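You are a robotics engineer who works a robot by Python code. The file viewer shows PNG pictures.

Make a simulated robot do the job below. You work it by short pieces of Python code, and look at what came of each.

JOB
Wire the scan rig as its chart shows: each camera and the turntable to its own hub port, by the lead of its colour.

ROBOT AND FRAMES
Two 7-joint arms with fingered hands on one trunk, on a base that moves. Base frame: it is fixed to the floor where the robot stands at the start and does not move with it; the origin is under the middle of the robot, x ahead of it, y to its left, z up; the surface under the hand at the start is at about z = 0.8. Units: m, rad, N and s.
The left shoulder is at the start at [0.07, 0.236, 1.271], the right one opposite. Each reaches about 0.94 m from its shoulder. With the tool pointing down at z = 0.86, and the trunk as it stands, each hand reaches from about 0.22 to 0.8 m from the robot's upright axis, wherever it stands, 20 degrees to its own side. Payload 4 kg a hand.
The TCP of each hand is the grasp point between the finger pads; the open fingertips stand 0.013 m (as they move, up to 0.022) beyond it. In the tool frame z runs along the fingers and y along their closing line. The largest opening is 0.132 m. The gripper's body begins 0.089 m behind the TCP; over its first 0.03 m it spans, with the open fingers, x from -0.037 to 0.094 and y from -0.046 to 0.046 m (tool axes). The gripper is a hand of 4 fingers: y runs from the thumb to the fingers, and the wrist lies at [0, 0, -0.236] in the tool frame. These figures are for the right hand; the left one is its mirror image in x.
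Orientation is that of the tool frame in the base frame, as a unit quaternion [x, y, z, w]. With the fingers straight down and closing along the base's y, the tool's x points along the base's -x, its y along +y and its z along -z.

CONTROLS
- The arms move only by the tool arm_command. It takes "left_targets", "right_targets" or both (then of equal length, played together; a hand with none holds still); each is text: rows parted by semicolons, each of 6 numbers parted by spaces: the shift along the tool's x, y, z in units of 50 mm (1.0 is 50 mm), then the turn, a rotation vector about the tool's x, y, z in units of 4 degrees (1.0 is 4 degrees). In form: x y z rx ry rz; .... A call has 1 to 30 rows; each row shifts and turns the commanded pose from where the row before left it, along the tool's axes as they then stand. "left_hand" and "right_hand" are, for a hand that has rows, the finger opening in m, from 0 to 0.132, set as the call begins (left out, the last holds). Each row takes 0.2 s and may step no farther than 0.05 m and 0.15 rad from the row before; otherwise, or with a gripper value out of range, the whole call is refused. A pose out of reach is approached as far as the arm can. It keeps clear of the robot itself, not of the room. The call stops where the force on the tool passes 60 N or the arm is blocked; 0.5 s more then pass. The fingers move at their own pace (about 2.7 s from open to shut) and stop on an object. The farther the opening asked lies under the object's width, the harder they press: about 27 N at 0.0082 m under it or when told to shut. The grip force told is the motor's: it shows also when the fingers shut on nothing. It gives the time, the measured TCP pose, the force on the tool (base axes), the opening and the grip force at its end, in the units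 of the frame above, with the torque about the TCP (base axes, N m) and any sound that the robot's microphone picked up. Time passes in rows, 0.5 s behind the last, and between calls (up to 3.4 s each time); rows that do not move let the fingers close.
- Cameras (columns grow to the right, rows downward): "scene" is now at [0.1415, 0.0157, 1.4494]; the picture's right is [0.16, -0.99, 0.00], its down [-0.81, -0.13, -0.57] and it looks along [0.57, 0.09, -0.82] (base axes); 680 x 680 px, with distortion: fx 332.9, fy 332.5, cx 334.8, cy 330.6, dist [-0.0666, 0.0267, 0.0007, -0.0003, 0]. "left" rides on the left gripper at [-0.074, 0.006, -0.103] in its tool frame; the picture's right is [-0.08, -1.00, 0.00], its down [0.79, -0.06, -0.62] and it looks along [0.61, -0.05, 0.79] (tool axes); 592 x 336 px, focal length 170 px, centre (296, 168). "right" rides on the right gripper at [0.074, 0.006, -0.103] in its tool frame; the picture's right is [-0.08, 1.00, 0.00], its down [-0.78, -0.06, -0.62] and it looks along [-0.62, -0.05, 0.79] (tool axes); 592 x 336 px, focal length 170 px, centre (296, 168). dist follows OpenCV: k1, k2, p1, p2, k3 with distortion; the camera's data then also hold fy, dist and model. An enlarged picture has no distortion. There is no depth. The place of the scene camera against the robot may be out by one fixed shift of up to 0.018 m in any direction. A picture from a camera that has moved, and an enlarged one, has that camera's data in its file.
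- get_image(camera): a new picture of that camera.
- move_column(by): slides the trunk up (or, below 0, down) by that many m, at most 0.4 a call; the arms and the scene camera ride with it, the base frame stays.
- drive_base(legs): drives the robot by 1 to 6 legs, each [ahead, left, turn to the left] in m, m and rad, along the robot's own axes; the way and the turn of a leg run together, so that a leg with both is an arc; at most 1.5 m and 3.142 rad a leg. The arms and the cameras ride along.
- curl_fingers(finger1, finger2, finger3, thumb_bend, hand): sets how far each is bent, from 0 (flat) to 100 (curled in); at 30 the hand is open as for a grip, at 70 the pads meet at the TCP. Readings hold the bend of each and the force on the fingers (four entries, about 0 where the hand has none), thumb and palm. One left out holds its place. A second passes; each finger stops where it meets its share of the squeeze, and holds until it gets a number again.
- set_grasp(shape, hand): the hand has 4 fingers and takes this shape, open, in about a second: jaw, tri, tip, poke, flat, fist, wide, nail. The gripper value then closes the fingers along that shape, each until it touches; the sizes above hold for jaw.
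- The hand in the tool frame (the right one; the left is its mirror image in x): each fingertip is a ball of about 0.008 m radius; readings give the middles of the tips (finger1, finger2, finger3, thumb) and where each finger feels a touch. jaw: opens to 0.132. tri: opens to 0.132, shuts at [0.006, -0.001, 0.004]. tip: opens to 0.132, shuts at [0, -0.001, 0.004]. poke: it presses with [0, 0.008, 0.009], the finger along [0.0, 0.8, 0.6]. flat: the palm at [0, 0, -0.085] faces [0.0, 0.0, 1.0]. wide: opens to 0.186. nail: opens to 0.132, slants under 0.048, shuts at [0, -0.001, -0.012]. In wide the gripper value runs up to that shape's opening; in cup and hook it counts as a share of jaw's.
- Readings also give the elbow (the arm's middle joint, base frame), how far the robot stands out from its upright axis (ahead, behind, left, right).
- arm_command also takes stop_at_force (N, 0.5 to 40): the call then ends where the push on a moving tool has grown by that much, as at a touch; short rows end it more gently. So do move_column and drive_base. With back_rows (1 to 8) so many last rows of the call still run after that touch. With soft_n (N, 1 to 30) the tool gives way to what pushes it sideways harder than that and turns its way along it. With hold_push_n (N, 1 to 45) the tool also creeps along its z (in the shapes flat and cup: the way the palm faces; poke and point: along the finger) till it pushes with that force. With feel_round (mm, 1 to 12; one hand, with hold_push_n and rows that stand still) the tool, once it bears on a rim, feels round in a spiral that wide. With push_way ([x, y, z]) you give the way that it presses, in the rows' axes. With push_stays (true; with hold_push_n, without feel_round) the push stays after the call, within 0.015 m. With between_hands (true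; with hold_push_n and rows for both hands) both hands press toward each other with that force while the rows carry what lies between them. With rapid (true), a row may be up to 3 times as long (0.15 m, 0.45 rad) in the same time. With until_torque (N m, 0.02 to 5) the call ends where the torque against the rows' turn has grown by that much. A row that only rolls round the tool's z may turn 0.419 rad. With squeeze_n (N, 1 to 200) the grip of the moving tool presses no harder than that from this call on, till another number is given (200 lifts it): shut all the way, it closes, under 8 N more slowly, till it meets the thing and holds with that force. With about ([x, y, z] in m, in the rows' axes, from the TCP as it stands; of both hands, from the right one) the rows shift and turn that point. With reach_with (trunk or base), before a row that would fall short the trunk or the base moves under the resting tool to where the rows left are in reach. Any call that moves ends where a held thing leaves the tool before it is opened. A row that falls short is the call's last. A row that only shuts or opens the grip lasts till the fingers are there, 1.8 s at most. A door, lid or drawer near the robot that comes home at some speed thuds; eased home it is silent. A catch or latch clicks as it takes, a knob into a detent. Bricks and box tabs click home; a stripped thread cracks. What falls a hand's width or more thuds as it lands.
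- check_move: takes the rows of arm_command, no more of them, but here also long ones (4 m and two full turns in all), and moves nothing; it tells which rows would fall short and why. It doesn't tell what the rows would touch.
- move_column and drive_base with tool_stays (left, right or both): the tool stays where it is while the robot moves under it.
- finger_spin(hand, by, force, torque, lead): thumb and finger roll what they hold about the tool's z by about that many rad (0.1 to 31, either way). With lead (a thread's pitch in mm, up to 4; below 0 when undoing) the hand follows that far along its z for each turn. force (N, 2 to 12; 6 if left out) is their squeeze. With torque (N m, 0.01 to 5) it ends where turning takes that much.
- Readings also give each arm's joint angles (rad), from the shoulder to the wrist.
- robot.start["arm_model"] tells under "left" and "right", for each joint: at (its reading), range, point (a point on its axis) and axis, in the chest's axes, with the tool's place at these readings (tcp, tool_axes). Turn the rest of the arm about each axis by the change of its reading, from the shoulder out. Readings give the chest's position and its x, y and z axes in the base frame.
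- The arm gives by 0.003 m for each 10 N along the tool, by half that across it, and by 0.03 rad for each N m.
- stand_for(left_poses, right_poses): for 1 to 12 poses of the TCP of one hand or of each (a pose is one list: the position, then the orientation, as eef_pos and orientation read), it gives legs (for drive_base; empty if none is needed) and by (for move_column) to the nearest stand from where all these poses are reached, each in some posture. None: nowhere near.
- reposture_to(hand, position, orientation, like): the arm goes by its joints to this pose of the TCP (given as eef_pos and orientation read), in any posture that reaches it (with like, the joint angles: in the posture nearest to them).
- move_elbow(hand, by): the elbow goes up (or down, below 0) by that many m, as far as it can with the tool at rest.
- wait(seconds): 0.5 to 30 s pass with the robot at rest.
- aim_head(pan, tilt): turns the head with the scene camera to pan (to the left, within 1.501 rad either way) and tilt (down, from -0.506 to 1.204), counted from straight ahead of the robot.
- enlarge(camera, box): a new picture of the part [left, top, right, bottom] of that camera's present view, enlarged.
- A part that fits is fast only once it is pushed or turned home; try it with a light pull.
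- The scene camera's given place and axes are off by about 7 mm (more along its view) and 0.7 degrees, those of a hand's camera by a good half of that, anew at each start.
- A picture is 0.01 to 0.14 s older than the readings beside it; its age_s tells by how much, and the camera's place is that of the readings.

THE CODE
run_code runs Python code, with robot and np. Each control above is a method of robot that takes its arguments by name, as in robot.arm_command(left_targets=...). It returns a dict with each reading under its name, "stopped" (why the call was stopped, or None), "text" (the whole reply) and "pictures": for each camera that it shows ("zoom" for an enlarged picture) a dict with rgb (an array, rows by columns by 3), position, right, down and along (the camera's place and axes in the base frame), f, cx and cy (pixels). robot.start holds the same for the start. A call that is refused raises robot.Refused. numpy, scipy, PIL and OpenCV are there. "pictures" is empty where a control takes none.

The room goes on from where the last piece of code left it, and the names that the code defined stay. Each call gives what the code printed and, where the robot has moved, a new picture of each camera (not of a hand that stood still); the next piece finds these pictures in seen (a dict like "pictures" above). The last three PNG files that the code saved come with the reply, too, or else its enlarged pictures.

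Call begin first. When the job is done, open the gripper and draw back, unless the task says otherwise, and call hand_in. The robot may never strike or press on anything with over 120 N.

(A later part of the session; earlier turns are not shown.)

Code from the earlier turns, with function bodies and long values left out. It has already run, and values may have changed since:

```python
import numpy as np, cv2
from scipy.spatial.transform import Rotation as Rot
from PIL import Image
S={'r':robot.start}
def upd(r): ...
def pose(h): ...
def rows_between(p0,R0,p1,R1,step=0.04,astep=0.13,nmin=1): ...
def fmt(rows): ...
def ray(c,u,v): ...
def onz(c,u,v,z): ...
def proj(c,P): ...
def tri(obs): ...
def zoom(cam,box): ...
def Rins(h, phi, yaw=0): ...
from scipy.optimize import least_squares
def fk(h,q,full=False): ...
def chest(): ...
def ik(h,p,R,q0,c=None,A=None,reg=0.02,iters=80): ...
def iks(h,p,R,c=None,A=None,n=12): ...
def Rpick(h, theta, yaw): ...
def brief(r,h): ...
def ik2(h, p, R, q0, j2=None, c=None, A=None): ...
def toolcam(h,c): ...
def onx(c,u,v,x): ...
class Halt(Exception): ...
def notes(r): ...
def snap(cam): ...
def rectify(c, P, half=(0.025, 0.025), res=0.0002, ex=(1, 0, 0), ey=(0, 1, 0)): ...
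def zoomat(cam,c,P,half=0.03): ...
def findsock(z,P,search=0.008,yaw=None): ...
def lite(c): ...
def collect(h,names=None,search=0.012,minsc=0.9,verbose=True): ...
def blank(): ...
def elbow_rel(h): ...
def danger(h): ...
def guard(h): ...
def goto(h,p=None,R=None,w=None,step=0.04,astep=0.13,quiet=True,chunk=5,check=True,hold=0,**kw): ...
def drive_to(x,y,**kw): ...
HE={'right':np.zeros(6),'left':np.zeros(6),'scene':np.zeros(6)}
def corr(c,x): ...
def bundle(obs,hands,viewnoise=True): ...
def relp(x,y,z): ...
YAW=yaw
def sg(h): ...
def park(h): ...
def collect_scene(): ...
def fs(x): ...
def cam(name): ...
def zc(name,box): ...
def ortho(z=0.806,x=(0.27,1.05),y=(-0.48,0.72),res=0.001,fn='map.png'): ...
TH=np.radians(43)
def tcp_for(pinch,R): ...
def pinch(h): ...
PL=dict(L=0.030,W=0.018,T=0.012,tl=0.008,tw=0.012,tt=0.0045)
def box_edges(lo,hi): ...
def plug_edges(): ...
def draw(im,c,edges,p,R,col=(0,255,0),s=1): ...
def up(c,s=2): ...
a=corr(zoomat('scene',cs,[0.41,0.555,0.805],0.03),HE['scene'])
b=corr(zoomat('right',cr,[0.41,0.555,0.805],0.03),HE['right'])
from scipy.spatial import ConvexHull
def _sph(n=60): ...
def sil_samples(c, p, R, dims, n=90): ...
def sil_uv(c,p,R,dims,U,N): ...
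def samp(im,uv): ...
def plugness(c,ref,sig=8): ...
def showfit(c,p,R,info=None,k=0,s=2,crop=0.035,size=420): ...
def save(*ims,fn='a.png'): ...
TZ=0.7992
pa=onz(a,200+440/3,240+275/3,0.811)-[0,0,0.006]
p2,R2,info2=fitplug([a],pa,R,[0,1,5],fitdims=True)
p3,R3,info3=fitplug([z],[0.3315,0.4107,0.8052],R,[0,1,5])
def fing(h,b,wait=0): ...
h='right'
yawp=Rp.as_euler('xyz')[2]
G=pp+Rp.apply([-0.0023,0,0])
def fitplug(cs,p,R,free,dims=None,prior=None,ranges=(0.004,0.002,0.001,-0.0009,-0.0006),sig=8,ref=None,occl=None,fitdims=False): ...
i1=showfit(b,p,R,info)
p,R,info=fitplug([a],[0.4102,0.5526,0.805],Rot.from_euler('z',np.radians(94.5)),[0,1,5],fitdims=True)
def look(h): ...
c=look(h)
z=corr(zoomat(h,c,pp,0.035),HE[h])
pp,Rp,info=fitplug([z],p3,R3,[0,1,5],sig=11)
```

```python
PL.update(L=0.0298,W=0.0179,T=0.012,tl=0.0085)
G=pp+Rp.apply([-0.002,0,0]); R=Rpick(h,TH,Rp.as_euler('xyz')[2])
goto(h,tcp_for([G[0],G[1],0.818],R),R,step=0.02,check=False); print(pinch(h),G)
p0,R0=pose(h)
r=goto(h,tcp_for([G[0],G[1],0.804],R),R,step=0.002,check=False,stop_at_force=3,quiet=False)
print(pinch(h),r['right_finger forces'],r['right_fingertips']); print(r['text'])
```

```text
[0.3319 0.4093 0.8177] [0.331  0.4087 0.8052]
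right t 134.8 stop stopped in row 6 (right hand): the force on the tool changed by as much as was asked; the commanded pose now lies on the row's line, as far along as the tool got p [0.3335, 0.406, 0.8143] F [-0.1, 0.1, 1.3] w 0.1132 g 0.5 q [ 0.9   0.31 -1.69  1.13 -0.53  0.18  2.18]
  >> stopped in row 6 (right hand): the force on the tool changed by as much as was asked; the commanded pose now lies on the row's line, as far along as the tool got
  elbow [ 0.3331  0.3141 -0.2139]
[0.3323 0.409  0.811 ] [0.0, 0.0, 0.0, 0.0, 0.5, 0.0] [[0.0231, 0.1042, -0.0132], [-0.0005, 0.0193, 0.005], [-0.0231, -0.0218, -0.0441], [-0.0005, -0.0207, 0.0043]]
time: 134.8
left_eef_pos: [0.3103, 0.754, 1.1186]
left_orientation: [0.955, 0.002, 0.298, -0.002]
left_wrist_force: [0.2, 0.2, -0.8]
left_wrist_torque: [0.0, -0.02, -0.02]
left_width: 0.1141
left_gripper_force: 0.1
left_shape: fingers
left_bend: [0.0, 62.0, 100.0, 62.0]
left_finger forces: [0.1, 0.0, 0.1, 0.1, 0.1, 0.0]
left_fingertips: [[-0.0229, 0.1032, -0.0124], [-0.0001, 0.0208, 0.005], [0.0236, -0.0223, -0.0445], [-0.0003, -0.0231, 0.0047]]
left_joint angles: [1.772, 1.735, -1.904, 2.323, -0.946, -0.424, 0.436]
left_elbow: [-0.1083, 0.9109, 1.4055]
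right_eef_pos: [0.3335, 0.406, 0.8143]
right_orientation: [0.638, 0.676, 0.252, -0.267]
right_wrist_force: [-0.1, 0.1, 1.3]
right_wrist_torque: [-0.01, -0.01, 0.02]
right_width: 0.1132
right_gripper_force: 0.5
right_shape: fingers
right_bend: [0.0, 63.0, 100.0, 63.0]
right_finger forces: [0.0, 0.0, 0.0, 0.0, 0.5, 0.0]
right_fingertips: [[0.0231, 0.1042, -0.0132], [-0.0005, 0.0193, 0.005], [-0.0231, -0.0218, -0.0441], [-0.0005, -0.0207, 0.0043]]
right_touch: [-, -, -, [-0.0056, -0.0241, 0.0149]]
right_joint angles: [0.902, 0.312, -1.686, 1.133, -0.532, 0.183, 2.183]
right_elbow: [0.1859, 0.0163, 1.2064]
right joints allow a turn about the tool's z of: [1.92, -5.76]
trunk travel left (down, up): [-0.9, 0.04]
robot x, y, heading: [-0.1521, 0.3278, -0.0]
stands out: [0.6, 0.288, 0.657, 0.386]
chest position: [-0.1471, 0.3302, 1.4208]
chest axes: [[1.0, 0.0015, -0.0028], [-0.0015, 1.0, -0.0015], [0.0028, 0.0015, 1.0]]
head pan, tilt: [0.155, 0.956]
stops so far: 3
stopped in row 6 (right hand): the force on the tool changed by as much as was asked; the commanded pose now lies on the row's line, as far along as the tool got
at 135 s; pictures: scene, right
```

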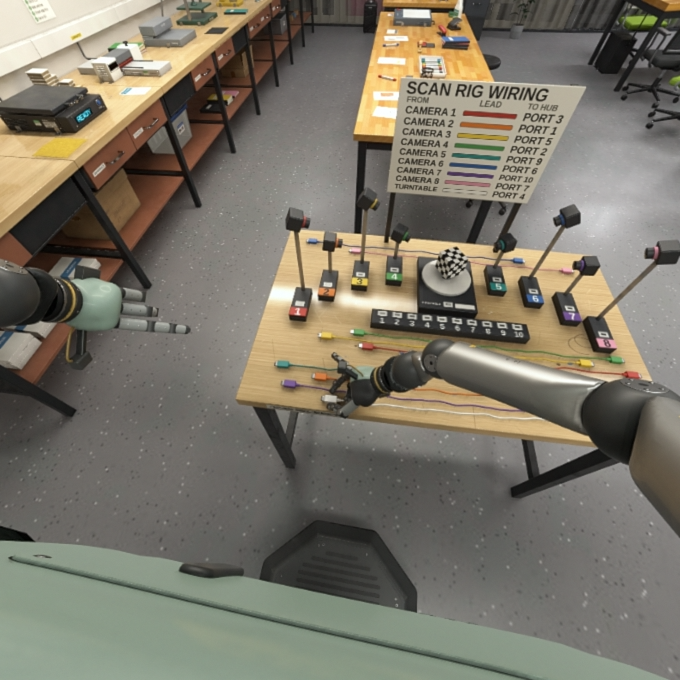

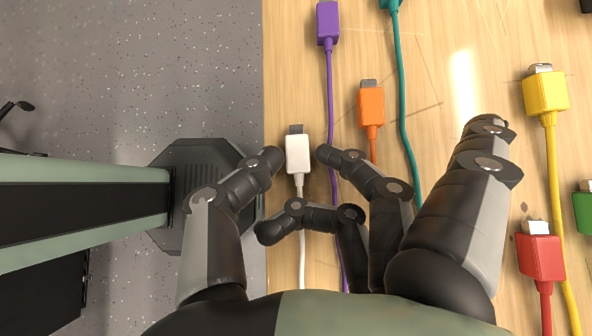

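```python
r=fing(h,72,wait=1); print(r.get('right_touch'),r['right_gripper_force'],pinch(h))
c=cam(h); z=corr(zoomat(h,c,pp,0.035),HE[h])
pp,Rp,info=fitplug([z],pp,Rp,[0,1,5],sig=11);print(pp,Rp.as_euler('xyz',True),info['n'],info['med'])
save(showfit(z,pp,Rp,info))
```

```text
bend [0.0, 57.0, 100.0, 76.0] tips [0.0001, 0.0279, 0.0093] [0.0002, 0.0007, -0.0021] ff [0.0, 17.7, 0.0, 0.0, 15.7, 0.0] F [-2.6, -0.5, 5.8]
[None, [-0.0005, 0.025, 0.01], None, [-0.0009, 0.0059, 0.0022]] 16.3 [0.3314 0.4103 0.8145]
[0.3308 0.4101 0.8052] [ 0.     0.    97.839] [8] 0.045
at 137 s; pictures: scene, right, a.png
```

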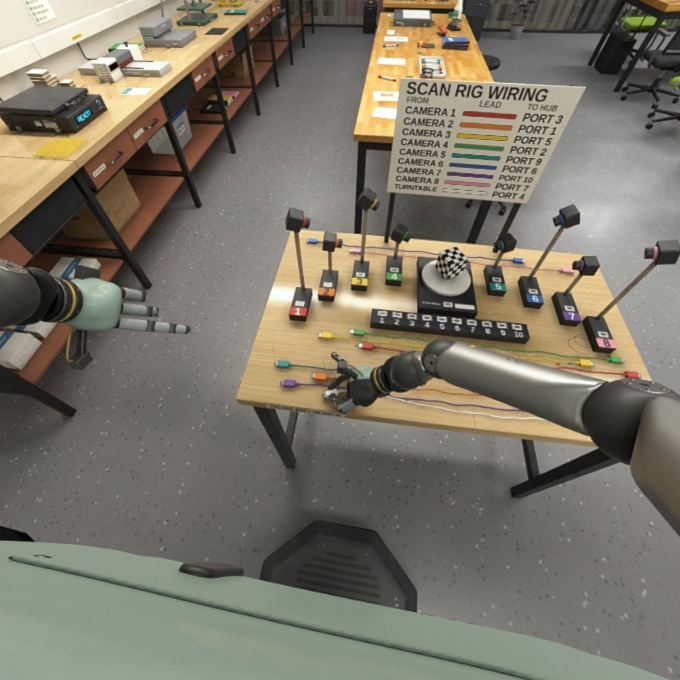

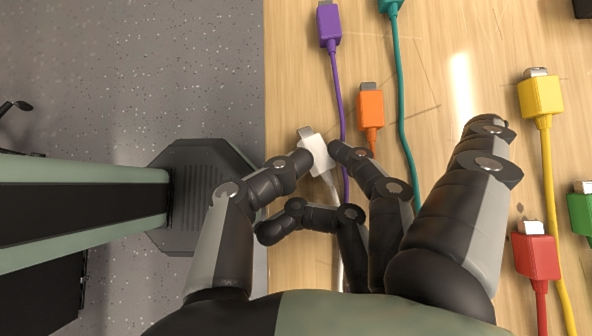

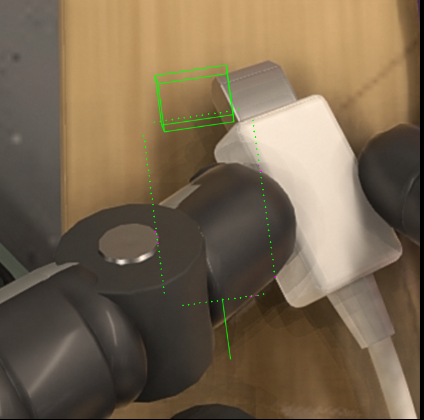

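```python
r=fing(h,61,wait=1)
p0,R0=pose(h); goto(h,p0+[0,0,0.02],check=False)
c=look(h); z=corr(zoomat(h,c,pp,0.035),HE[h])
save(up(z,1))
```

```text
bend [0.0, 56.0, 100.0, 61.0] tips [-0.0001, 0.0309, 0.0047] [-0.0009, -0.025, 0.0045] ff [0.1, 0.0, 0.1, 0.0, 0.1, 0.1] F [0.0, 0.6, 0.2]
at 141 s; pictures: scene, right, a.png
```

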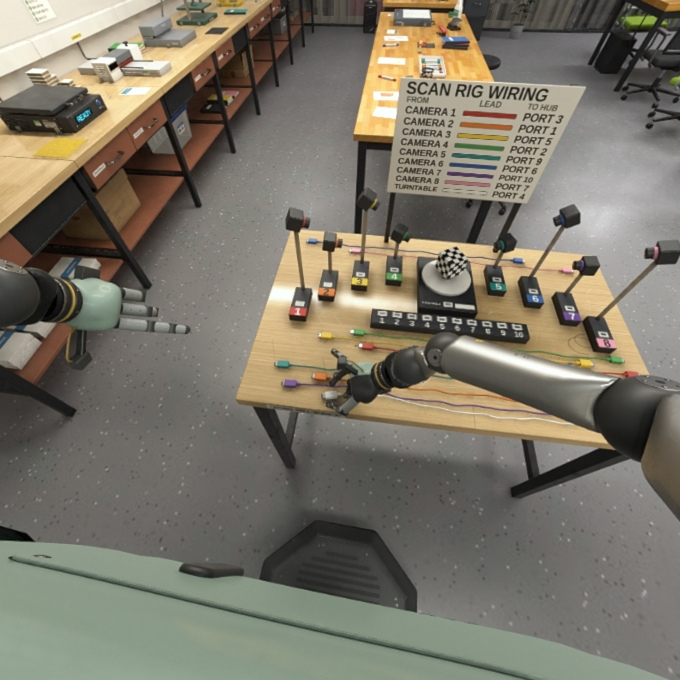

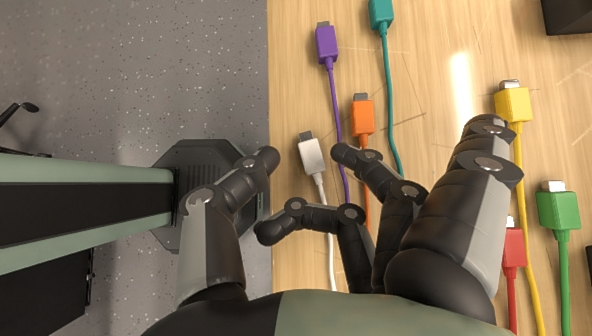

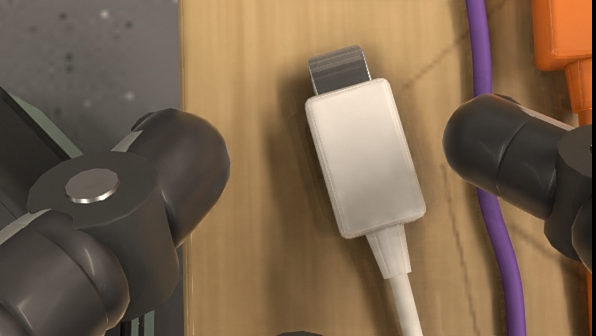

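```python
PINCH=np.array([0,0.0,0.0045])
p=onz(z,366,158,0.811);p[2]=TZ+0.006
pp,Rp,info=fitplug([z],p,Rot.from_euler('z',np.radians(105)),[0,1,5],sig=11);print(pp,Rp.as_euler('xyz',True),info['n'],info['med'])
i1=showfit(z,pp,Rp,info)
def Rgrab(h,yaw,theta=TH,roll=np.radians(4)):
    R=Rpick(h,theta,yaw); ax=np.array([np.cos(yaw),np.sin(yaw),0])
    Rr=Rot.from_rotvec(ax*roll)*R
    if Rr.apply([0,1,0])[2]>0: Rr=Rot.from_rotvec(-ax*roll)*R
    return Rr
G=pp+Rp.apply([-0.002,0,0]); R=Rgrab(h,Rp.as_euler('xyz')[2])
r=fing(h,63,wait=0.5)
goto(h,tcp_for([G[0],G[1],0.826],R),R,step=0.02)
goto(h,tcp_for([G[0],G[1],0.816],R),R,step=0.02,check=False); print(pinch(h),G)
r=goto(h,tcp_for([G[0],G[1],0.805],R),R,step=0.0015,check=False,stop_at_force=3)
print(pinch(h),r['right_finger forces'],r.get('right_touch'),r['right_wrist_force'])
r=fing(h,65,wait=0.5);print(r.get('right_touch'))
r=fing(h,65.8,wait=0.5);print(r.get('right_touch'),pinch(h))
c=cam(h); z=corr(zoomat(h,c,pp,0.035),HE[h])
save(i1,up(z,1))
```

```text
[0.345  0.4117 0.8052] [  0.       0.     105.6149] [84] 0.016
  bend [0.0, 63.0, 100.0, 63.0] tips [-0.0004, 0.0198, 0.006] [-0.0006, -0.0211, 0.0038] ff [0.1, 0.0, 0.0, 0.0, 0.1, 0.0] F [0.2, 0.9, -0.5]
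[0.3445 0.4105 0.8165] [0.3456 0.4098 0.8052]
  >> stopped in row 5 (right hand): the force on the tool changed by as much as was asked; the commanded pose now lies on the row's line, as far along as the tool got
[0.3452 0.4085 0.811 ] [0.0, 0.0, 0.0, 0.1, 0.0, 0.0] None [0.4, 0.7, 2.1]
  bend [0.0, 64.0, 100.0, 65.0] tips [-0.0008, 0.0176, 0.0046] [-0.0005, -0.018, 0.0043] ff [0.0, 0.0, 0.1, 0.1, 0.0, 0.1] F [1.3, -0.1, 1.7]
None
  bend [0.0, 64.0, 100.0, 65.0] tips [-0.0008, 0.0176, 0.0046] [-0.0005, -0.018, 0.0043] ff [0.0, 0.0, 0.0, 0.0, 0.0, 0.0] F [1.3, -0.3, 1.0]
None [0.3449 0.4088 0.8119]
at 149 s; pictures: scene, right, a.png
```

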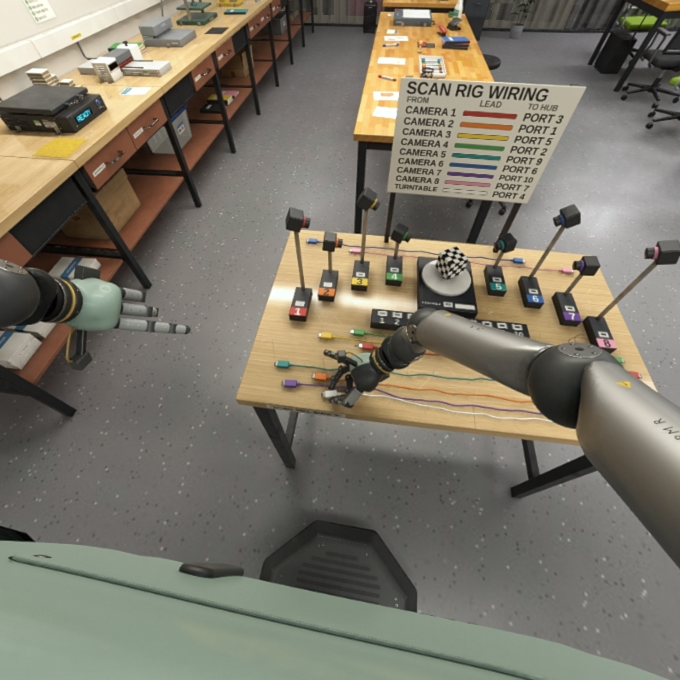

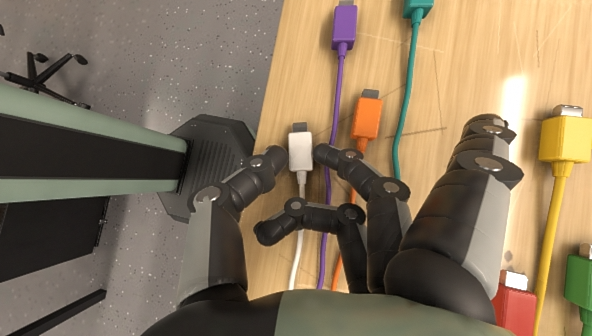

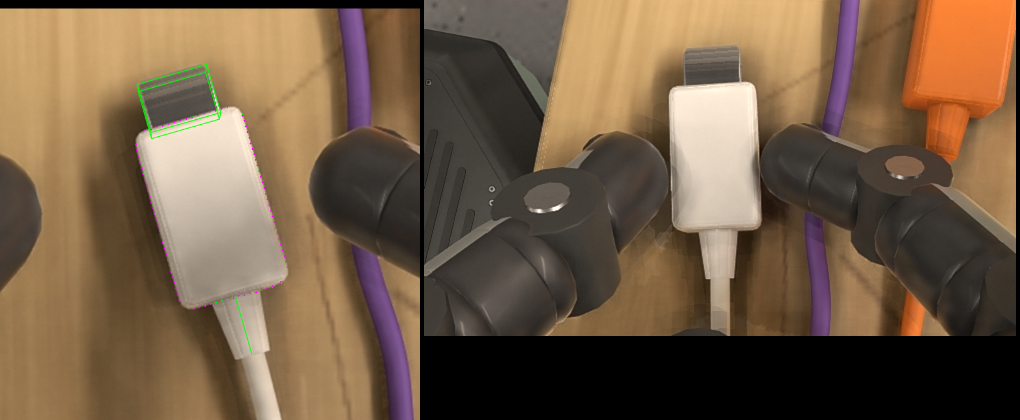

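```python
for b_ in (66.5,67.5):
    r=fing(h,b_,wait=0.5);print(r.get('right_touch'),pinch(h))
    if min(r['right_finger forces'][1],r['right_finger forces'][4])>8: break
c=cam(h); z=corr(zoomat(h,c,pp,0.035),HE[h])
save(up(z,1))
```

```text
bend [0.0, 66.0, 100.0, 66.0] tips [-0.0004, 0.0146, 0.0048] [-0.0005, -0.0165, 0.0031] ff [0.0, 4.7, 0.0, 0.0, 4.5, 0.1] F [0.4, 0.2, 1.2]
[None, [-0.0009, 0.0083, 0.0068], None, [-0.0005, -0.0095, 0.0044]] [0.3446 0.4088 0.8117]
  bend [0.0, 64.0, 100.0, 69.0] tips [0.0003, 0.0157, 0.0071] [0.0002, -0.0136, 0.0048] ff [0.0, 8.0, 0.0, 0.1, 9.2, 0.0] F [-1.1, -0.6, 4.5]
[None, [-0.0004, 0.0106, 0.0071], None, [-0.001, -0.0085, 0.0059]] [0.3445 0.4088 0.8141]
at 152 s; pictures: scene, right, a.png
```

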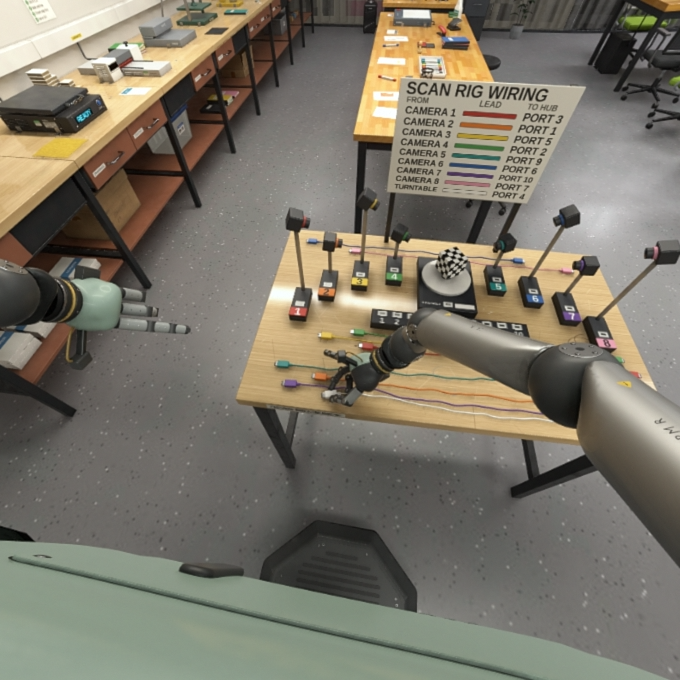

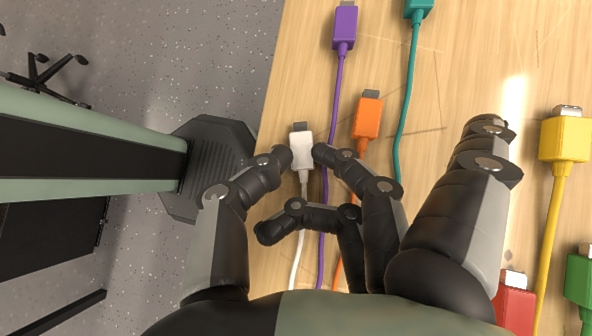

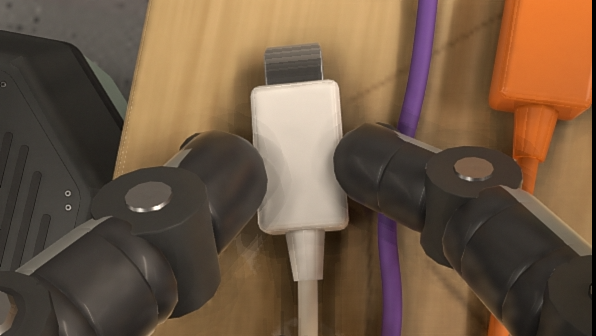

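```python
def st(h):
    r=S['r']; print('  pinch',pinch(h),'tips',r[h+'_fingertips'][1],r[h+'_fingertips'][3],'ff',r[h+'_finger forces'],'F',r[h+'_wrist_force'],'touch',r.get(h+'_touch'))
p0,R0=pose(h); goto(h,p0+[0,0,0.04],step=0.008,check=False); 
c=look(h); st(h)
p1,R1=pose(h)
pg=p1+R1.apply(R0.inv().apply(pp-p0)); Rg=R1*R0.inv()*Rp
z=corr(zoomat(h,c,pg,0.035),HE[h])
cs=cam('scene'); zs=corr(zoomat('scene',cs,pg,0.04),HE['scene'])
save(showfit(z,pg,Rg),showfit(zs,pg,Rg))
```

```text
pinch [0.3446 0.4081 0.8507] tips [-0.0005, 0.0171, 0.0082] [-0.0006, -0.0137, 0.0046] ff [0.0, 7.5, 0.1, 0.0, 7.1, 0.1] F [0.6, -0.1, 0.1] touch [None, [0.0, 0.0115, 0.0082], None, [-0.0007, -0.0066, 0.0062]]
at 154 s; pictures: scene, right, a.png
```

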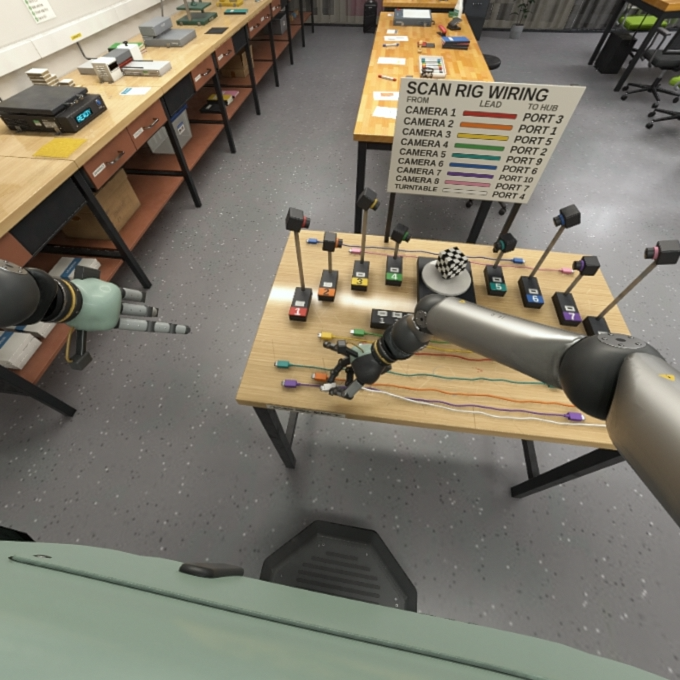

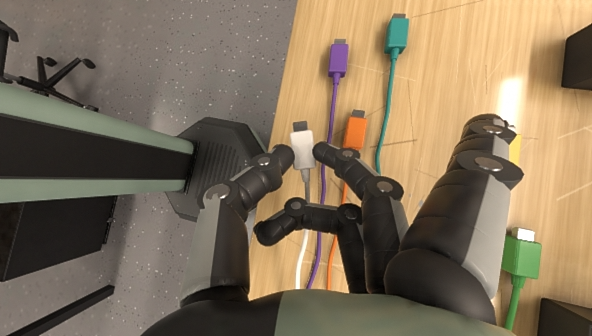

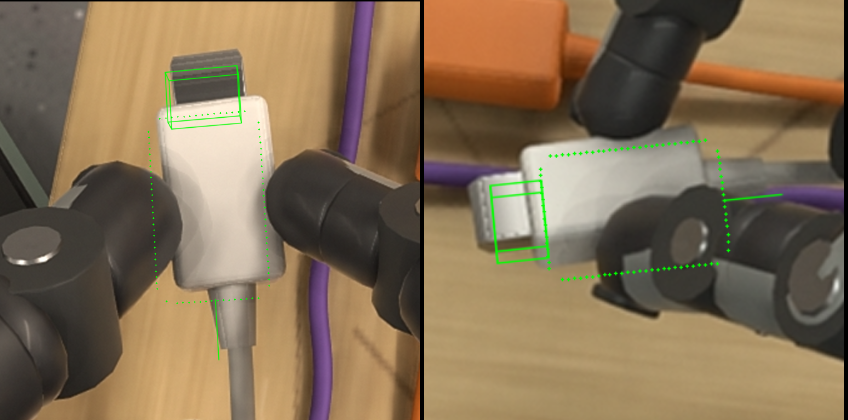

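```python
def make_occl(h):
    p,R=pose(h); tips=np.array(S['r'][h+'_fingertips']); B=[]
    for t,s in ((tips[1],1),(tips[3],-1)):
        for k in np.linspace(0,1,5): B.append((p+R.apply(t+k*np.array([0,s*0.016,-0.013])),0.0088))
    def oc(c,uv):
        m=np.zeros(len(uv),bool)
        for P,r in B:
            d=(P-c['position'])@c['along']; m|=np.linalg.norm(uv-proj(c,P)[0],axis=1)<r*c['f']/d*1.03
        return m
    return oc
def describe(h,pg,Rg):
    p,R=pose(h); pt=R.inv().apply(pg-p); Rt=R.inv()*Rg
    ax=Rt.apply([1,0,0]); sx=1 if h=='right' else -1
    tips=np.array(S['r'][h+'_fingertips'])
    loc=Rt.inv().apply(tips[[1,3]]-pt)
    print('  in tool',pt,'theta %.1f'%np.degrees(np.arctan2(ax[2],sx*ax[0])),'skew %.1f'%np.degrees(np.arcsin(ax[1])),'roll %.1f'%np.degrees(np.arcsin(Rt.apply([0,0,1])[1])),'tips in plug frame (mm)',(loc*1000).round(1).tolist())
    return pt,Rt
oc=make_occl(h)
for dth in (0,-15):
    p_,R_,info=fitplug([z],pg+Rg.apply([0.0025,-0.0015,0]),Rg*Rot.from_euler('y',np.radians(dth)),[0,1,2,3,4,5],sig=11,occl=oc,prior=[.005,.005,.004,.2,.4,.3]); print(info['n'],info['med'],R_.as_euler('xyz',True)); describe(h,p_,R_)
save(showfit(z,p_,R_,info,size=600,crop=0.03),showfit(zs,p_,R_,size=600,crop=0.03))
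```

```text
[56] 0.032 [ -1.0796  -5.1269 108.4322]
  in tool [-0.0018  0.0041  0.0135] theta 37.9 skew -2.9 roll -4.8 tips in plug frame (mm) [[-2.9, -13.3, 3.9], [-3.6, 17.3, 9.3]]
[54] 0.027 [ -0.6139  -5.622  108.3646]
  in tool [-0.0016  0.0041  0.013 ] theta 37.4 skew -2.9 roll -4.4 tips in plug frame (mm) [[-2.7, -13.2, 3.5], [-3.4, 17.4, 8.6]]
at 154 s; pictures: a.png
```

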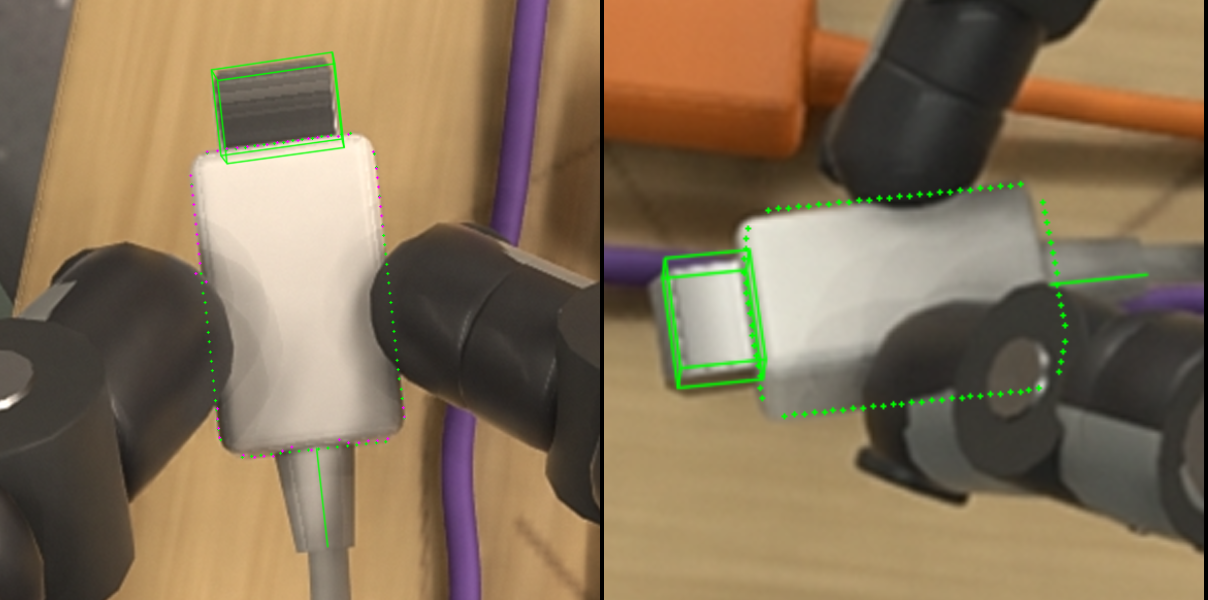

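```python
HELD={}
HELD[h]=describe(h,p_,R_)
def held_world(h):
    p,R=pose(h); pt,Rt=HELD[h]; return p+R.apply(pt),R*Rt
def refit(h,sig=8,show=True,scene=False,starts=(0,),ref=None):
    c=look(h); pg,Rg=held_world(h); z=corr(zoomat(h,c,pg,0.035),HE[h]); oc=make_occl(h); best=None
    for d in starts:
        Rs=Rg*Rot.from_euler('y',np.radians(d))
        p_,R_,info=fitplug([z],pg,Rs,[0,1,2,3,4,5],sig=sig,occl=oc,prior=[.005,.005,.003,.15,.4,.3],ref=ref)
        sc=info['n'][0]/(1+info['med']/0.1)
        if best is None or sc>best[0]: best=(sc,p_,R_,info)
    _,p_,R_,info=best; print('  fit',info['n'],info['med'],end=''); HELD[h]=describe(h,p_,R_)
    ims=[showfit(z,p_,R_,info,crop=0.035)]
    if scene:
        zs=zoomat('scene',cam('scene'),p_,0.04)
        if zs is not None: ims.append(showfit(corr(zs,HE['scene']),p_,R_,crop=0.05))
    if show: save(*ims)
    return z,ims
goto(h,[0.37,0.38,0.93],step=0.025)
goto(h,[0.45,0.25,0.95],Rins(h,0,np.radians(-45)),step=0.025)
goto(h,[0.53,0.15,0.93],Rins(h,np.radians(50),YAW),step=0.025,quiet=False)
st(h); refit(h,sig=11,scene=True,starts=(0,15,-15));
```

```text
in tool [-0.0016  0.0041  0.013 ] theta 37.4 skew -2.9 roll -4.4 tips in plug frame (mm) [[-2.7, -13.2, 3.5], [-3.4, 17.4, 8.6]]
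right t 163.3 stop None p [0.5316, 0.1499, 0.9308] F [0.2, -0.4, 0.3] w 0.1052 g 7.1 q [ 1.41  0.51 -2.33  1.53 -0.1  -0.8   0.7 ]
  elbow [ 0.3723  0.3845 -0.0701]
  pinch [0.5351 0.15   0.9279] tips [-0.0005, 0.0171, 0.0082] [-0.0001, -0.0128, 0.0037] ff [0.1, 7.2, 0.0, 0.0, 6.7, 0.0] F [0.2, -0.4, 0.3] touch [None, [0.0008, 0.0121, 0.0074], None, [-0.0007, -0.0058, 0.0067]]
  fit [27] 0.029  in tool [0.002  0.0031 0.0086] theta 11.3 skew -4.7 roll -2.9 tips in plug frame (mm) [[-3.6, -13.7, -0.8], [-1.7, 15.8, 5.3]]
at 164 s; pictures: scene, right, a.png
```

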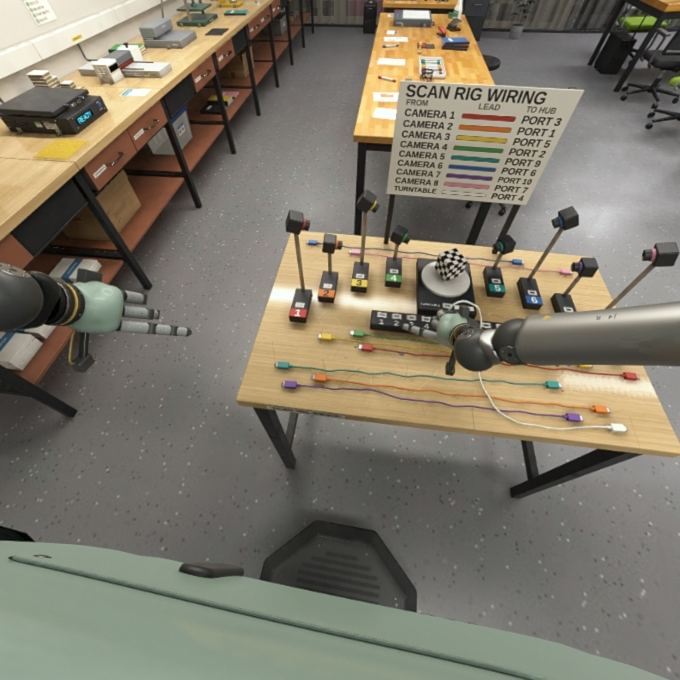

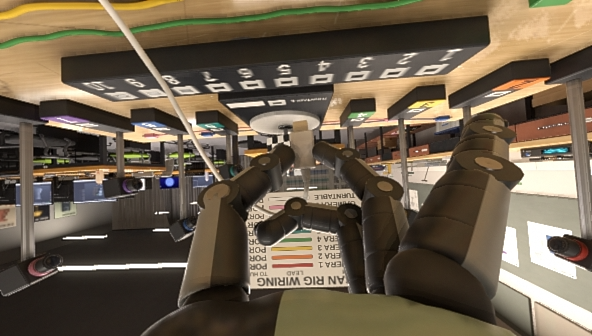

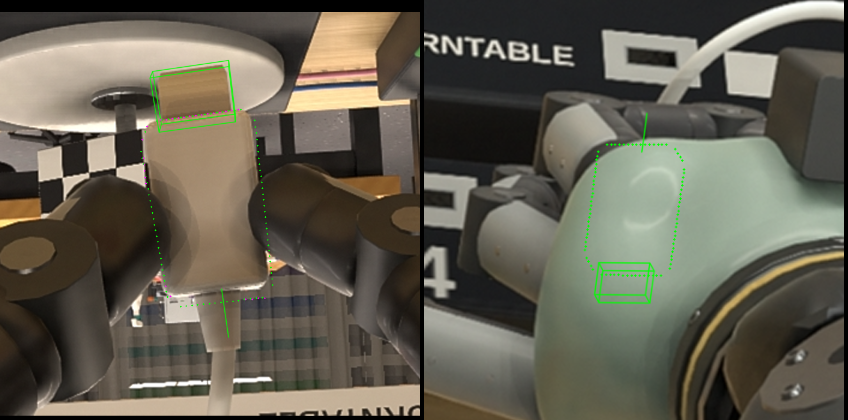

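```python
HELD[h]=(np.array([-0.0016,0.0041,0.013]),HELD[h][1])
def rt_from(h,theta,skew=0,roll=0):
    sx=1 if h=='right' else -1; t=np.radians(theta)
    ax=np.array([sx*np.cos(t),0,np.sin(t)]); zz=np.array([sx*np.sin(t),0,-np.cos(t)])
    return Rot.from_matrix(np.c_[ax,np.cross(zz,ax),zz])
HELD[h]=(np.array([-0.0016,0.0041,0.013]),rt_from(h,37.4)*Rot.from_euler('zx',[2.9,4.4],True)); 
c=look(h); pg,Rg=held_world(h); describe(h,pg,Rg); z=corr(zoomat(h,c,pg,0.03),HE[h])
save(up(z,2)[:,200:1000]); save(showfit(z,pg,Rg,size=600,crop=0.03),fn='b.png')
```

```text
in tool [-0.0016  0.0041  0.013 ] theta 37.2 skew -2.9 roll 4.4 tips in plug frame (mm) [[-2.7, -12.5, 5.5], [-3.6, 17.7, 7.0]]
at 164 s; pictures: scene, a.png, b.png
```

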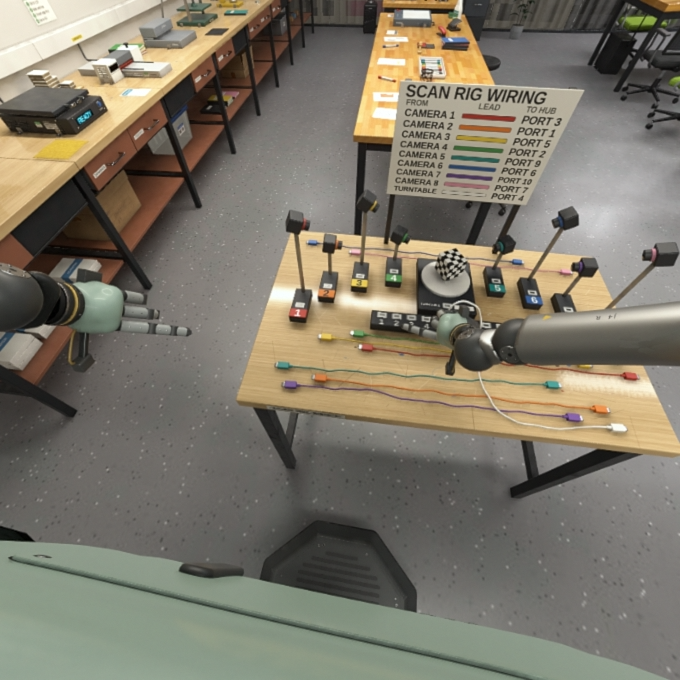

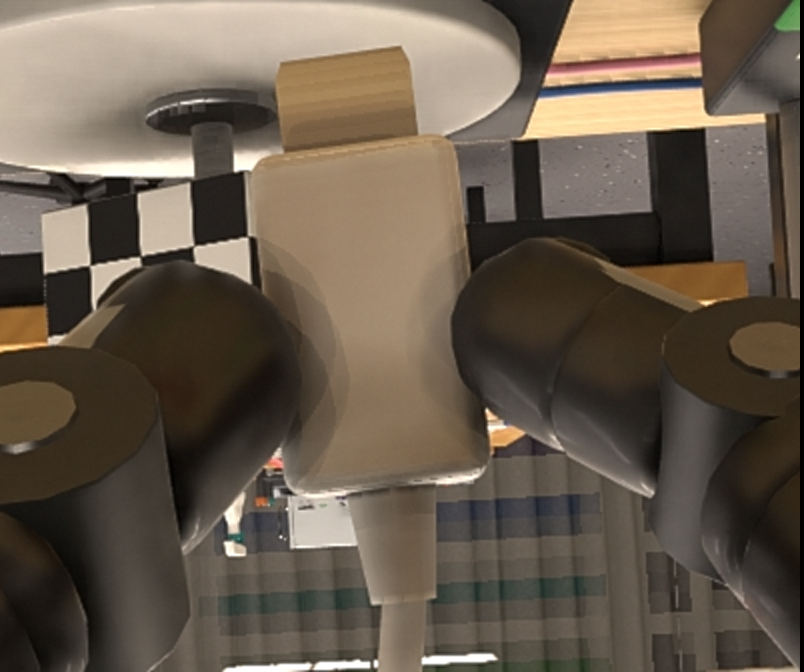

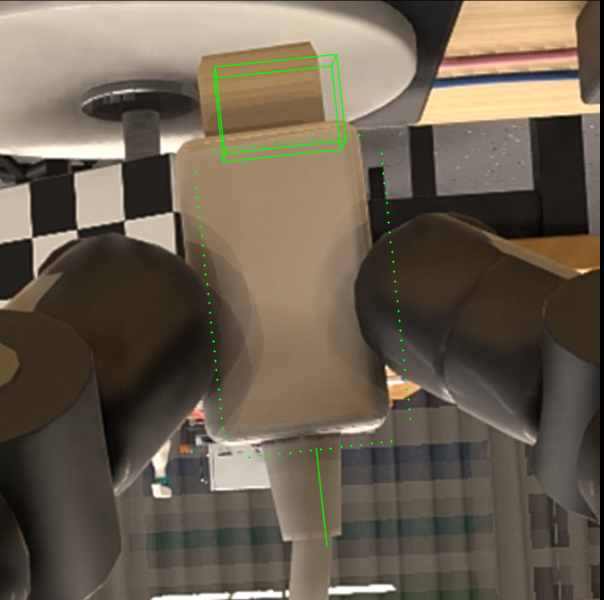

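```python
def mount(h):
    s=1 if h=='right' else -1
    al=np.array([-0.615*s,-0.049,0.787]);al/=np.linalg.norm(al)
    rt=np.array([-0.0794,0.9968*s,0]);rt-=al*(rt@al);rt/=np.linalg.norm(rt)
    return dict(position=np.array([0.074*s,0.006,-0.103]),right=rt,down=np.cross(al,rt),along=al)
def tool_of(h,c):
    # tool pose from a corrected picture
    m=corr(mount(h),HE[h]); Rm=np.c_[m['right'],m['down'],m['along']]; Rc=np.c_[c['right'],c['down'],c['along']]
    R=Rot.from_matrix(Rc@Rm.T); return c['position']-R.apply(m['position']),R
for hh in ('right','left'):
    c=look(hh); p,R=tool_of(hh,c); p2,R2=pose(hh); print(hh,R2.inv().apply(p-p2)*1000,np.degrees((R2.inv()*R).as_rotvec()))
def hull_samples(c,p,R,V,n):
    uv=proj(c,p+R.apply(V)); H=ConvexHull(uv).vertices
    per=sum(np.linalg.norm(uv[H[i]]-uv[H[i-1]]) for i in range(len(H))); X=[];N=[]
    for i in range(len(H)):
        a,b=H[i-1],H[i]; d=uv[b]-uv[a]; l=np.linalg.norm(d); k=int(n*l/per)
        nn=np.array([d[1],-d[0]])/max(l,1e-9)
        if nn@(uv[a]-uv.mean(0))<0: nn=-nn
        for t in (np.arange(k)+0.5)/max(k,1): X.append(V[a]*(1-t)+V[b]*t);N.append(nn)
    return np.array(X),np.array(N),uv[H].astype(np.float32)
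def model_samples(c,p,R):
    L,W,T,r=PL['L'],PL['W'],PL['T'],PL['r']; ppm=c['f']/((p-c['position'])@c['along'])
    V=np.array([[x,y,z] for x in (-1,1) for y in (-1,1) for z in (-1,1)],float)*(np.array([L,W,T])/2-r)
    X,N,Hb=hull_samples(c,p,R,V,80)
    keep=~((X[:,0]<-L/2+r+1e-4)&(np.abs(X[:,1])<0.0045))
    X,N=X[keep],N[keep]; rad=np.full(len(X),r); part=np.zeros(len(X),int)
    Vt=np.array([[x,y*w,z*t] for x,w,t in ((L/2,.006,.00225),(L/2+0.0067,.006,.00225),(L/2+0.0082,.0055,.0016)) for y in (-1,1) for z in (-1,1)])
    Xt,Nt,_=hull_samples(c,p,R,Vt,36)
    a0,a1=proj(c,p+R.apply([[-L/2,0,0],[-L/2-0.01,0,0]])); d=(a1-a0)/np.linalg.norm(a1-a0); nn=np.array([d[1],-d[0]])
    ts=np.linspace(0.1,0.92,8); Xr=np.tile(np.c_[-L/2-0.01*ts,0*ts,0*ts],(2,1)); Nr=np.r_[np.tile(nn,(8,1)),np.tile(-nn,(8,1))]; rr=np.tile(0.0039-0.0011*ts,2)
    for Xi,Ni,ri,k in ((Xt,Nt,np.zeros(len(Xt)),1),(Xr,Nr,rr,2)):
        uv=edge_uv(c,p,R,Xi,Ni,ri); ok=np.array([cv2.pointPolygonTest(Hb,(float(u),float(v)),True)<-(r+0.0006)*ppm for u,v in uv],bool)
        X=np.r_[X,Xi[ok]];N=np.r_[N,Ni[ok]];rad=np.r_[rad,ri[ok]];part=np.r_[part,np.full(ok.sum(),k)]
    return X,N,rad,part
def edge_uv(c,p,R,X,N,rad):
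    Wd=p+R.apply(X); uv=proj(c,Wd); zz=(Wd-c['position'])@c['along']; k=((uv-[c['cx'],c['cy']])*N).sum(1)/c['f']
    return uv+N*(rad*c['f']/zz*np.sqrt(1+k**2))[:,None]
def labim(c):
    lab=cv2.cvtColor(cv2.GaussianBlur(c['rgb'].astype(np.float32)/255,(0,0),0.9),cv2.COLOR_RGB2Lab); lab[...,0]*=0.7; return lab
def edge_profiles(c,lab,p,R,rg,occl):
    X,N,rad,part=model_samples(c,p,R); uv=edge_uv(c,p,R,X,N,rad)
    H,W=lab.shape[:2]; ok=(uv[:,0]>3)&(uv[:,0]<W-3)&(uv[:,1]>3)&(uv[:,1]<H-3)
    if occl is not None: ok&=~occl(c,uv)
    X,N,rad,part,uv=X[ok],N[ok],rad[ok],part[ok],uv[ok]
    ppm=c['f']/((p-c['position'])@c['along']); n=max(3,int(rg*ppm)); t=np.arange(-n-1,n+2); Tn=np.c_[-N[:,1],N[:,0]]
    pr=sum(samp(lab,uv[:,None]+N[:,None]*t[None,:,None]+Tn[:,None]*s) for s in (-2,0,2))/3
    g=np.linalg.norm(pr[:,2:]-pr[:,:-2],axis=2); g=g/(g+5)
    return X,N,rad,part,uv,t[1:-1],g,ppm
def track(cs,p,R,free=(0,1,2,3,4,5),prior=(.005,.005,.003,.12,.3,.3),occl=None,search=0.003,p0=None,R0=None):
    free=list(free); labs=[labim(c) for c in cs]; p=np.array(p,float)
    if p0 is None: p0,R0=p.copy(),R
    if search:
        # coarse: shift and turn in the plug's plane
        c=cs[0]; X,N,rad,part,uv,t,g,ppm=edge_profiles(c,labs[0],p,R,search*2.2,occl)
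        g=cv2.GaussianBlur(g,(0,0),sigmaX=0.00025*ppm,sigmaY=0.01)
        J=[]
        for v in ([1e-3,0,0,0,0,0],[0,1e-3,0,0,0,0],[0,0,0,0,0,0.02]):
            J.append(((edge_uv(c,p+R.apply(v[:3]),R*Rot.from_rotvec(v[3:]),X,N,rad)-uv)*N).sum(1))
        J=np.array(J); s=np.arange(-search*1000,search*1000+.01,0.25); G=np.array(np.meshgrid(s,s,np.arange(-7,7.1,0.7))).reshape(3,-1).T
        idx=np.clip(np.round(G@J-t[0]).astype(int),0,len(t)-1); sc=g[np.arange(len(X))[None],idx].mean(1)-0.002*np.abs(G).sum(1)
        b=G[sc.argmax()]; p=p+R.apply([b[0]*1e-3,b[1]*1e-3,0]); R=R*Rot.from_rotvec([0,0,b[2]*0.02])
    for rg in (0.0012,0.0009,0.0006,0.0005):
        data=[]
        for c,lab in zip(cs,labs):
            X,N,rad,part,uv,t,g,ppm=edge_profiles(c,lab,p,R,rg,occl)
            j=(g*(1-0.25*(t/t.max())**2)).argmax(1); I=np.arange(len(j)); ok=(j>0)&(j<len(t)-1)&(g[I,j]>0.25); j=np.clip(j,1,len(t)-2)
            den=g[I,j-1]-2*g[I,j]+g[I,j+1]; off=t[j]+np.clip((g[I,j-1]-g[I,j+1])/(2*np.where(np.abs(den)<1e-6,-1e-6,den)),-1,1)
            data.append((c,X[ok],N[ok],(uv+N*off[:,None])[ok],ppm,rad[ok],part[ok],len(ok)))
        def un(x):
            v=np.zeros(6);v[free]=x; return p+R.apply(v[:3]),R*Rot.from_rotvec(v[3:])
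        def f(x):
            pp,RR=un(x)
            r=[((edge_uv(c,pp,RR,X,N,rad)-tg)*N).sum(1)/ppm/0.00015 for c,X,N,tg,ppm,rad,part,nt in data if len(X)]
            return np.concatenate(r+[np.r_[R0.inv().apply(pp-p0),(R0.inv()*RR).as_rotvec()]/np.array(prior)])
        s=least_squares(f,np.zeros(len(free)),loss='cauchy',f_scale=rg/0.0006,x_scale=np.array([.001]*3+[.05]*3)[free])
        p,R=un(s.x)
    res=s.fun[:-6]*0.15
    return p,R,dict(n=[len(d[1]) for d in data],tot=sum(d[7] for d in data),inl=int((np.abs(res)<0.15).sum()),med=round(float(np.median(np.abs(res))),3),data=data,res=res)
def showfit(c,p,R,info=None,k=0,s=2,crop=0.035,size=420,extra=None):
    u,v=proj(c,p)[0]; hw=crop*c['f']/((p-c['position'])@c['along']); a=size/2/hw
    M=np.array([[a,0,size/2-u*a+(a-1)/2],[0,a,size/2-v*a+(a-1)/2]]); im=cv2.warpAffine(c['rgb'],M,(size,size),flags=cv2.INTER_CUBIC)
    T=lambda q:tuple(int(round(x)) for x in ((q[0]-u)*a+size/2-0.5,(q[1]-v)*a+size/2-0.5))
    X,N,rad,part=model_samples(c,p,R)
    for q in edge_uv(c,p,R,X,N,rad): cv2.circle(im,T(q),1,(0,255,0),-1)
    if info:
        for q in info['data'][k][3]: im[np.clip(T(q)[1],0,size-1),np.clip(T(q)[0],0,size-1)]=(255,0,255)
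    if extra:
        for A,B in extra: cv2.line(im,T(proj(c,A)[0]),T(proj(c,B)[0]),(255,255,0),1,cv2.LINE_AA)
    return im
def make_occl(h,c):
    p,R=tool_of(h,c); tips=np.array(S['r'][h+'_fingertips']); B=[]
    for t,s in ((tips[1],1),(tips[3],-1)):
        for k in np.linspace(0,1,5): B.append((p+R.apply(t+k*np.array([0,s*0.016,-0.013])),0.0092))
    def oc(c,uv):
        m=np.zeros(len(uv),bool)
        for P,r in B:
            d=(P-c['position'])@c['along']; m|=np.linalg.norm(uv-proj(c,P)[0],axis=1)<r*c['f']/d
        return m
    return oc
def describe(h,pt,Rt):
    ax=Rt.apply([1,0,0]); sx=1 if h=='right' else -1
    tips=np.array(S['r'][h+'_fingertips']); loc=Rt.inv().apply(tips[[1,3]]-pt)
    print('  in tool',pt,'theta %.1f'%np.degrees(np.arctan2(ax[2],sx*ax[0])),'skew %.1f'%np.degrees(np.arcsin(ax[1])),'roll %.1f'%np.degrees(np.arcsin(Rt.apply([0,0,1])[1])),'tips (mm)',(loc*1000).round(1).tolist())
def refit(h,show=True,starts=(0,),wait=True,search=0.003):
    c=look(h) if wait else cam(h); p,R=tool_of(h,c); pt,Rt=HELD[h]; pg,Rg=p+R.apply(pt),R*Rt
    z=corr(zoomat(h,c,pg,0.034),HE[h]); oc=make_occl(h,c); best=None
    piv=p+R.apply(np.array(S['r'][h+'_fingertips'])[[1,3]].mean(0))
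    for d in starts:
        Q=Rot.from_rotvec(Rg.apply([0,np.radians(d),0]))
        p_,R_,info=track([z],piv+Q.apply(pg-piv),Q*Rg,occl=oc,search=search)
        sc=info['inl']/info['tot']
        if len(starts)>1: print('   start',d,'%.2f'%sc,info['med'],end=''); describe(h,R.inv().apply(p_-p),R.inv()*R_)
        if best is None or sc>best[0]: best=(sc,p_,R_,info)
    sc,p_,R_,info=best; HELD[h]=(R.inv().apply(p_-p),R.inv()*R_); print('  fit %d/%d'%(info['inl'],info['tot']),info['med'],end=''); describe(h,*HELD[h])
    im=showfit(z,p_,R_,info,crop=0.033,size=500)
    if show: save(im)
    return dict(c=c,z=z,p=p_,R=R_,info=info,im=im,tool=(p,R),sc=sc)
HELD[h]=(np.array([-0.0016,0.003,0.013]),rt_from(h,37.4)*Rot.from_euler('zx',[2.9,-4.4],True))
F=refit(h,starts=(0,10,-10))
for k in range(3): print(k,np.median(F['info']['res'][F['info']['data'][0][6]==k]))
```

```text
right [ 1.4037 -0.2168 -1.3948] [ 0.0423 -0.0736 -0.1375]
left [-0.5017  1.0433  0.8987] [-0.0803 -0.0535  0.2371]
   start 0 0.59 0.091  in tool [-0.0014  0.0026  0.0146] theta 33.8 skew -3.0 roll -8.5 tips (mm) [[-3.5, -15.0, 3.7], [-4.1, 14.0, 12.0]]
   start 10 0.59 0.095  in tool [-0.0015  0.0026  0.0148] theta 33.5 skew -3.0 roll -8.5 tips (mm) [[-3.5, -15.0, 3.8], [-4.1, 14.0, 12.2]]
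   start -10 0.59 0.089  in tool [-0.0014  0.0026  0.0146] theta 33.8 skew -3.0 roll -8.4 tips (mm) [[-3.5, -15.0, 3.7], [-4.1, 14.1, 12.0]]
  fit 47/79 0.095  in tool [-0.0015  0.0026  0.0148] theta 33.5 skew -3.0 roll -8.5 tips (mm) [[-3.5, -15.0, 3.8], [-4.1, 14.0, 12.2]]
0 0.0036018797722556406
1 0.09451606218691677
2 -0.09675100704593695
at 166 s; pictures: scene, a.png
```

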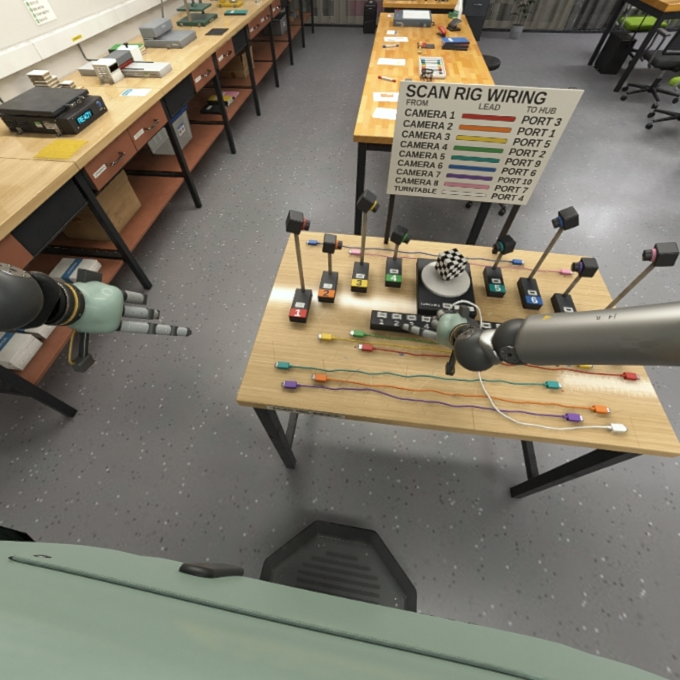

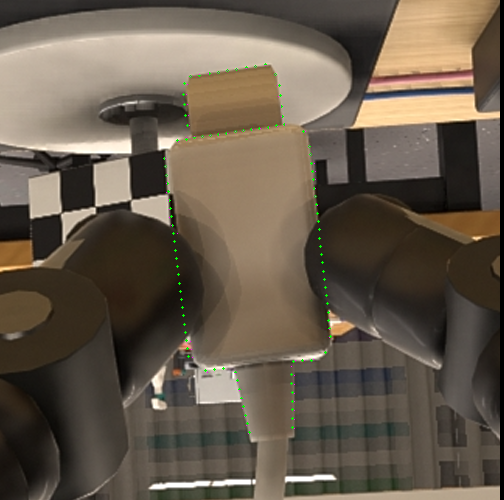

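```python
goto('left',[0.42,0.60,1.05],Rins('left',np.radians(10),np.radians(45)))
R=Rpick('left',np.radians(80),np.radians(-80))
goto('left',[0.47,0.45,0.92],R,quiet=False)
F=refit('right',show=False)
cl=cam('left'); zl=corr(zoomat('left',cl,F['p'],0.04),HE['left'])
save(F['im'],showfit(zl,F['p'],F['R'],crop=0.05,size=600))
```

```text
left t 175.0 stop None p [0.4697, 0.4506, 0.9199] F [-0.4, 0.2, -0.1] w 0.1141 g 0.0 q [ 0.86  0.38 -1.44  0.41 -0.5   1.26  1.97]
  elbow [ 0.3186  0.3357 -0.2134]
  fit 50/76 0.072  in tool [-0.0018  0.0028  0.0154] theta 32.6 skew -2.7 roll -7.8 tips (mm) [[-3.5, -15.0, 4.8], [-4.2, 14.2, 12.8]]
at 175 s; pictures: scene, left, a.png
```

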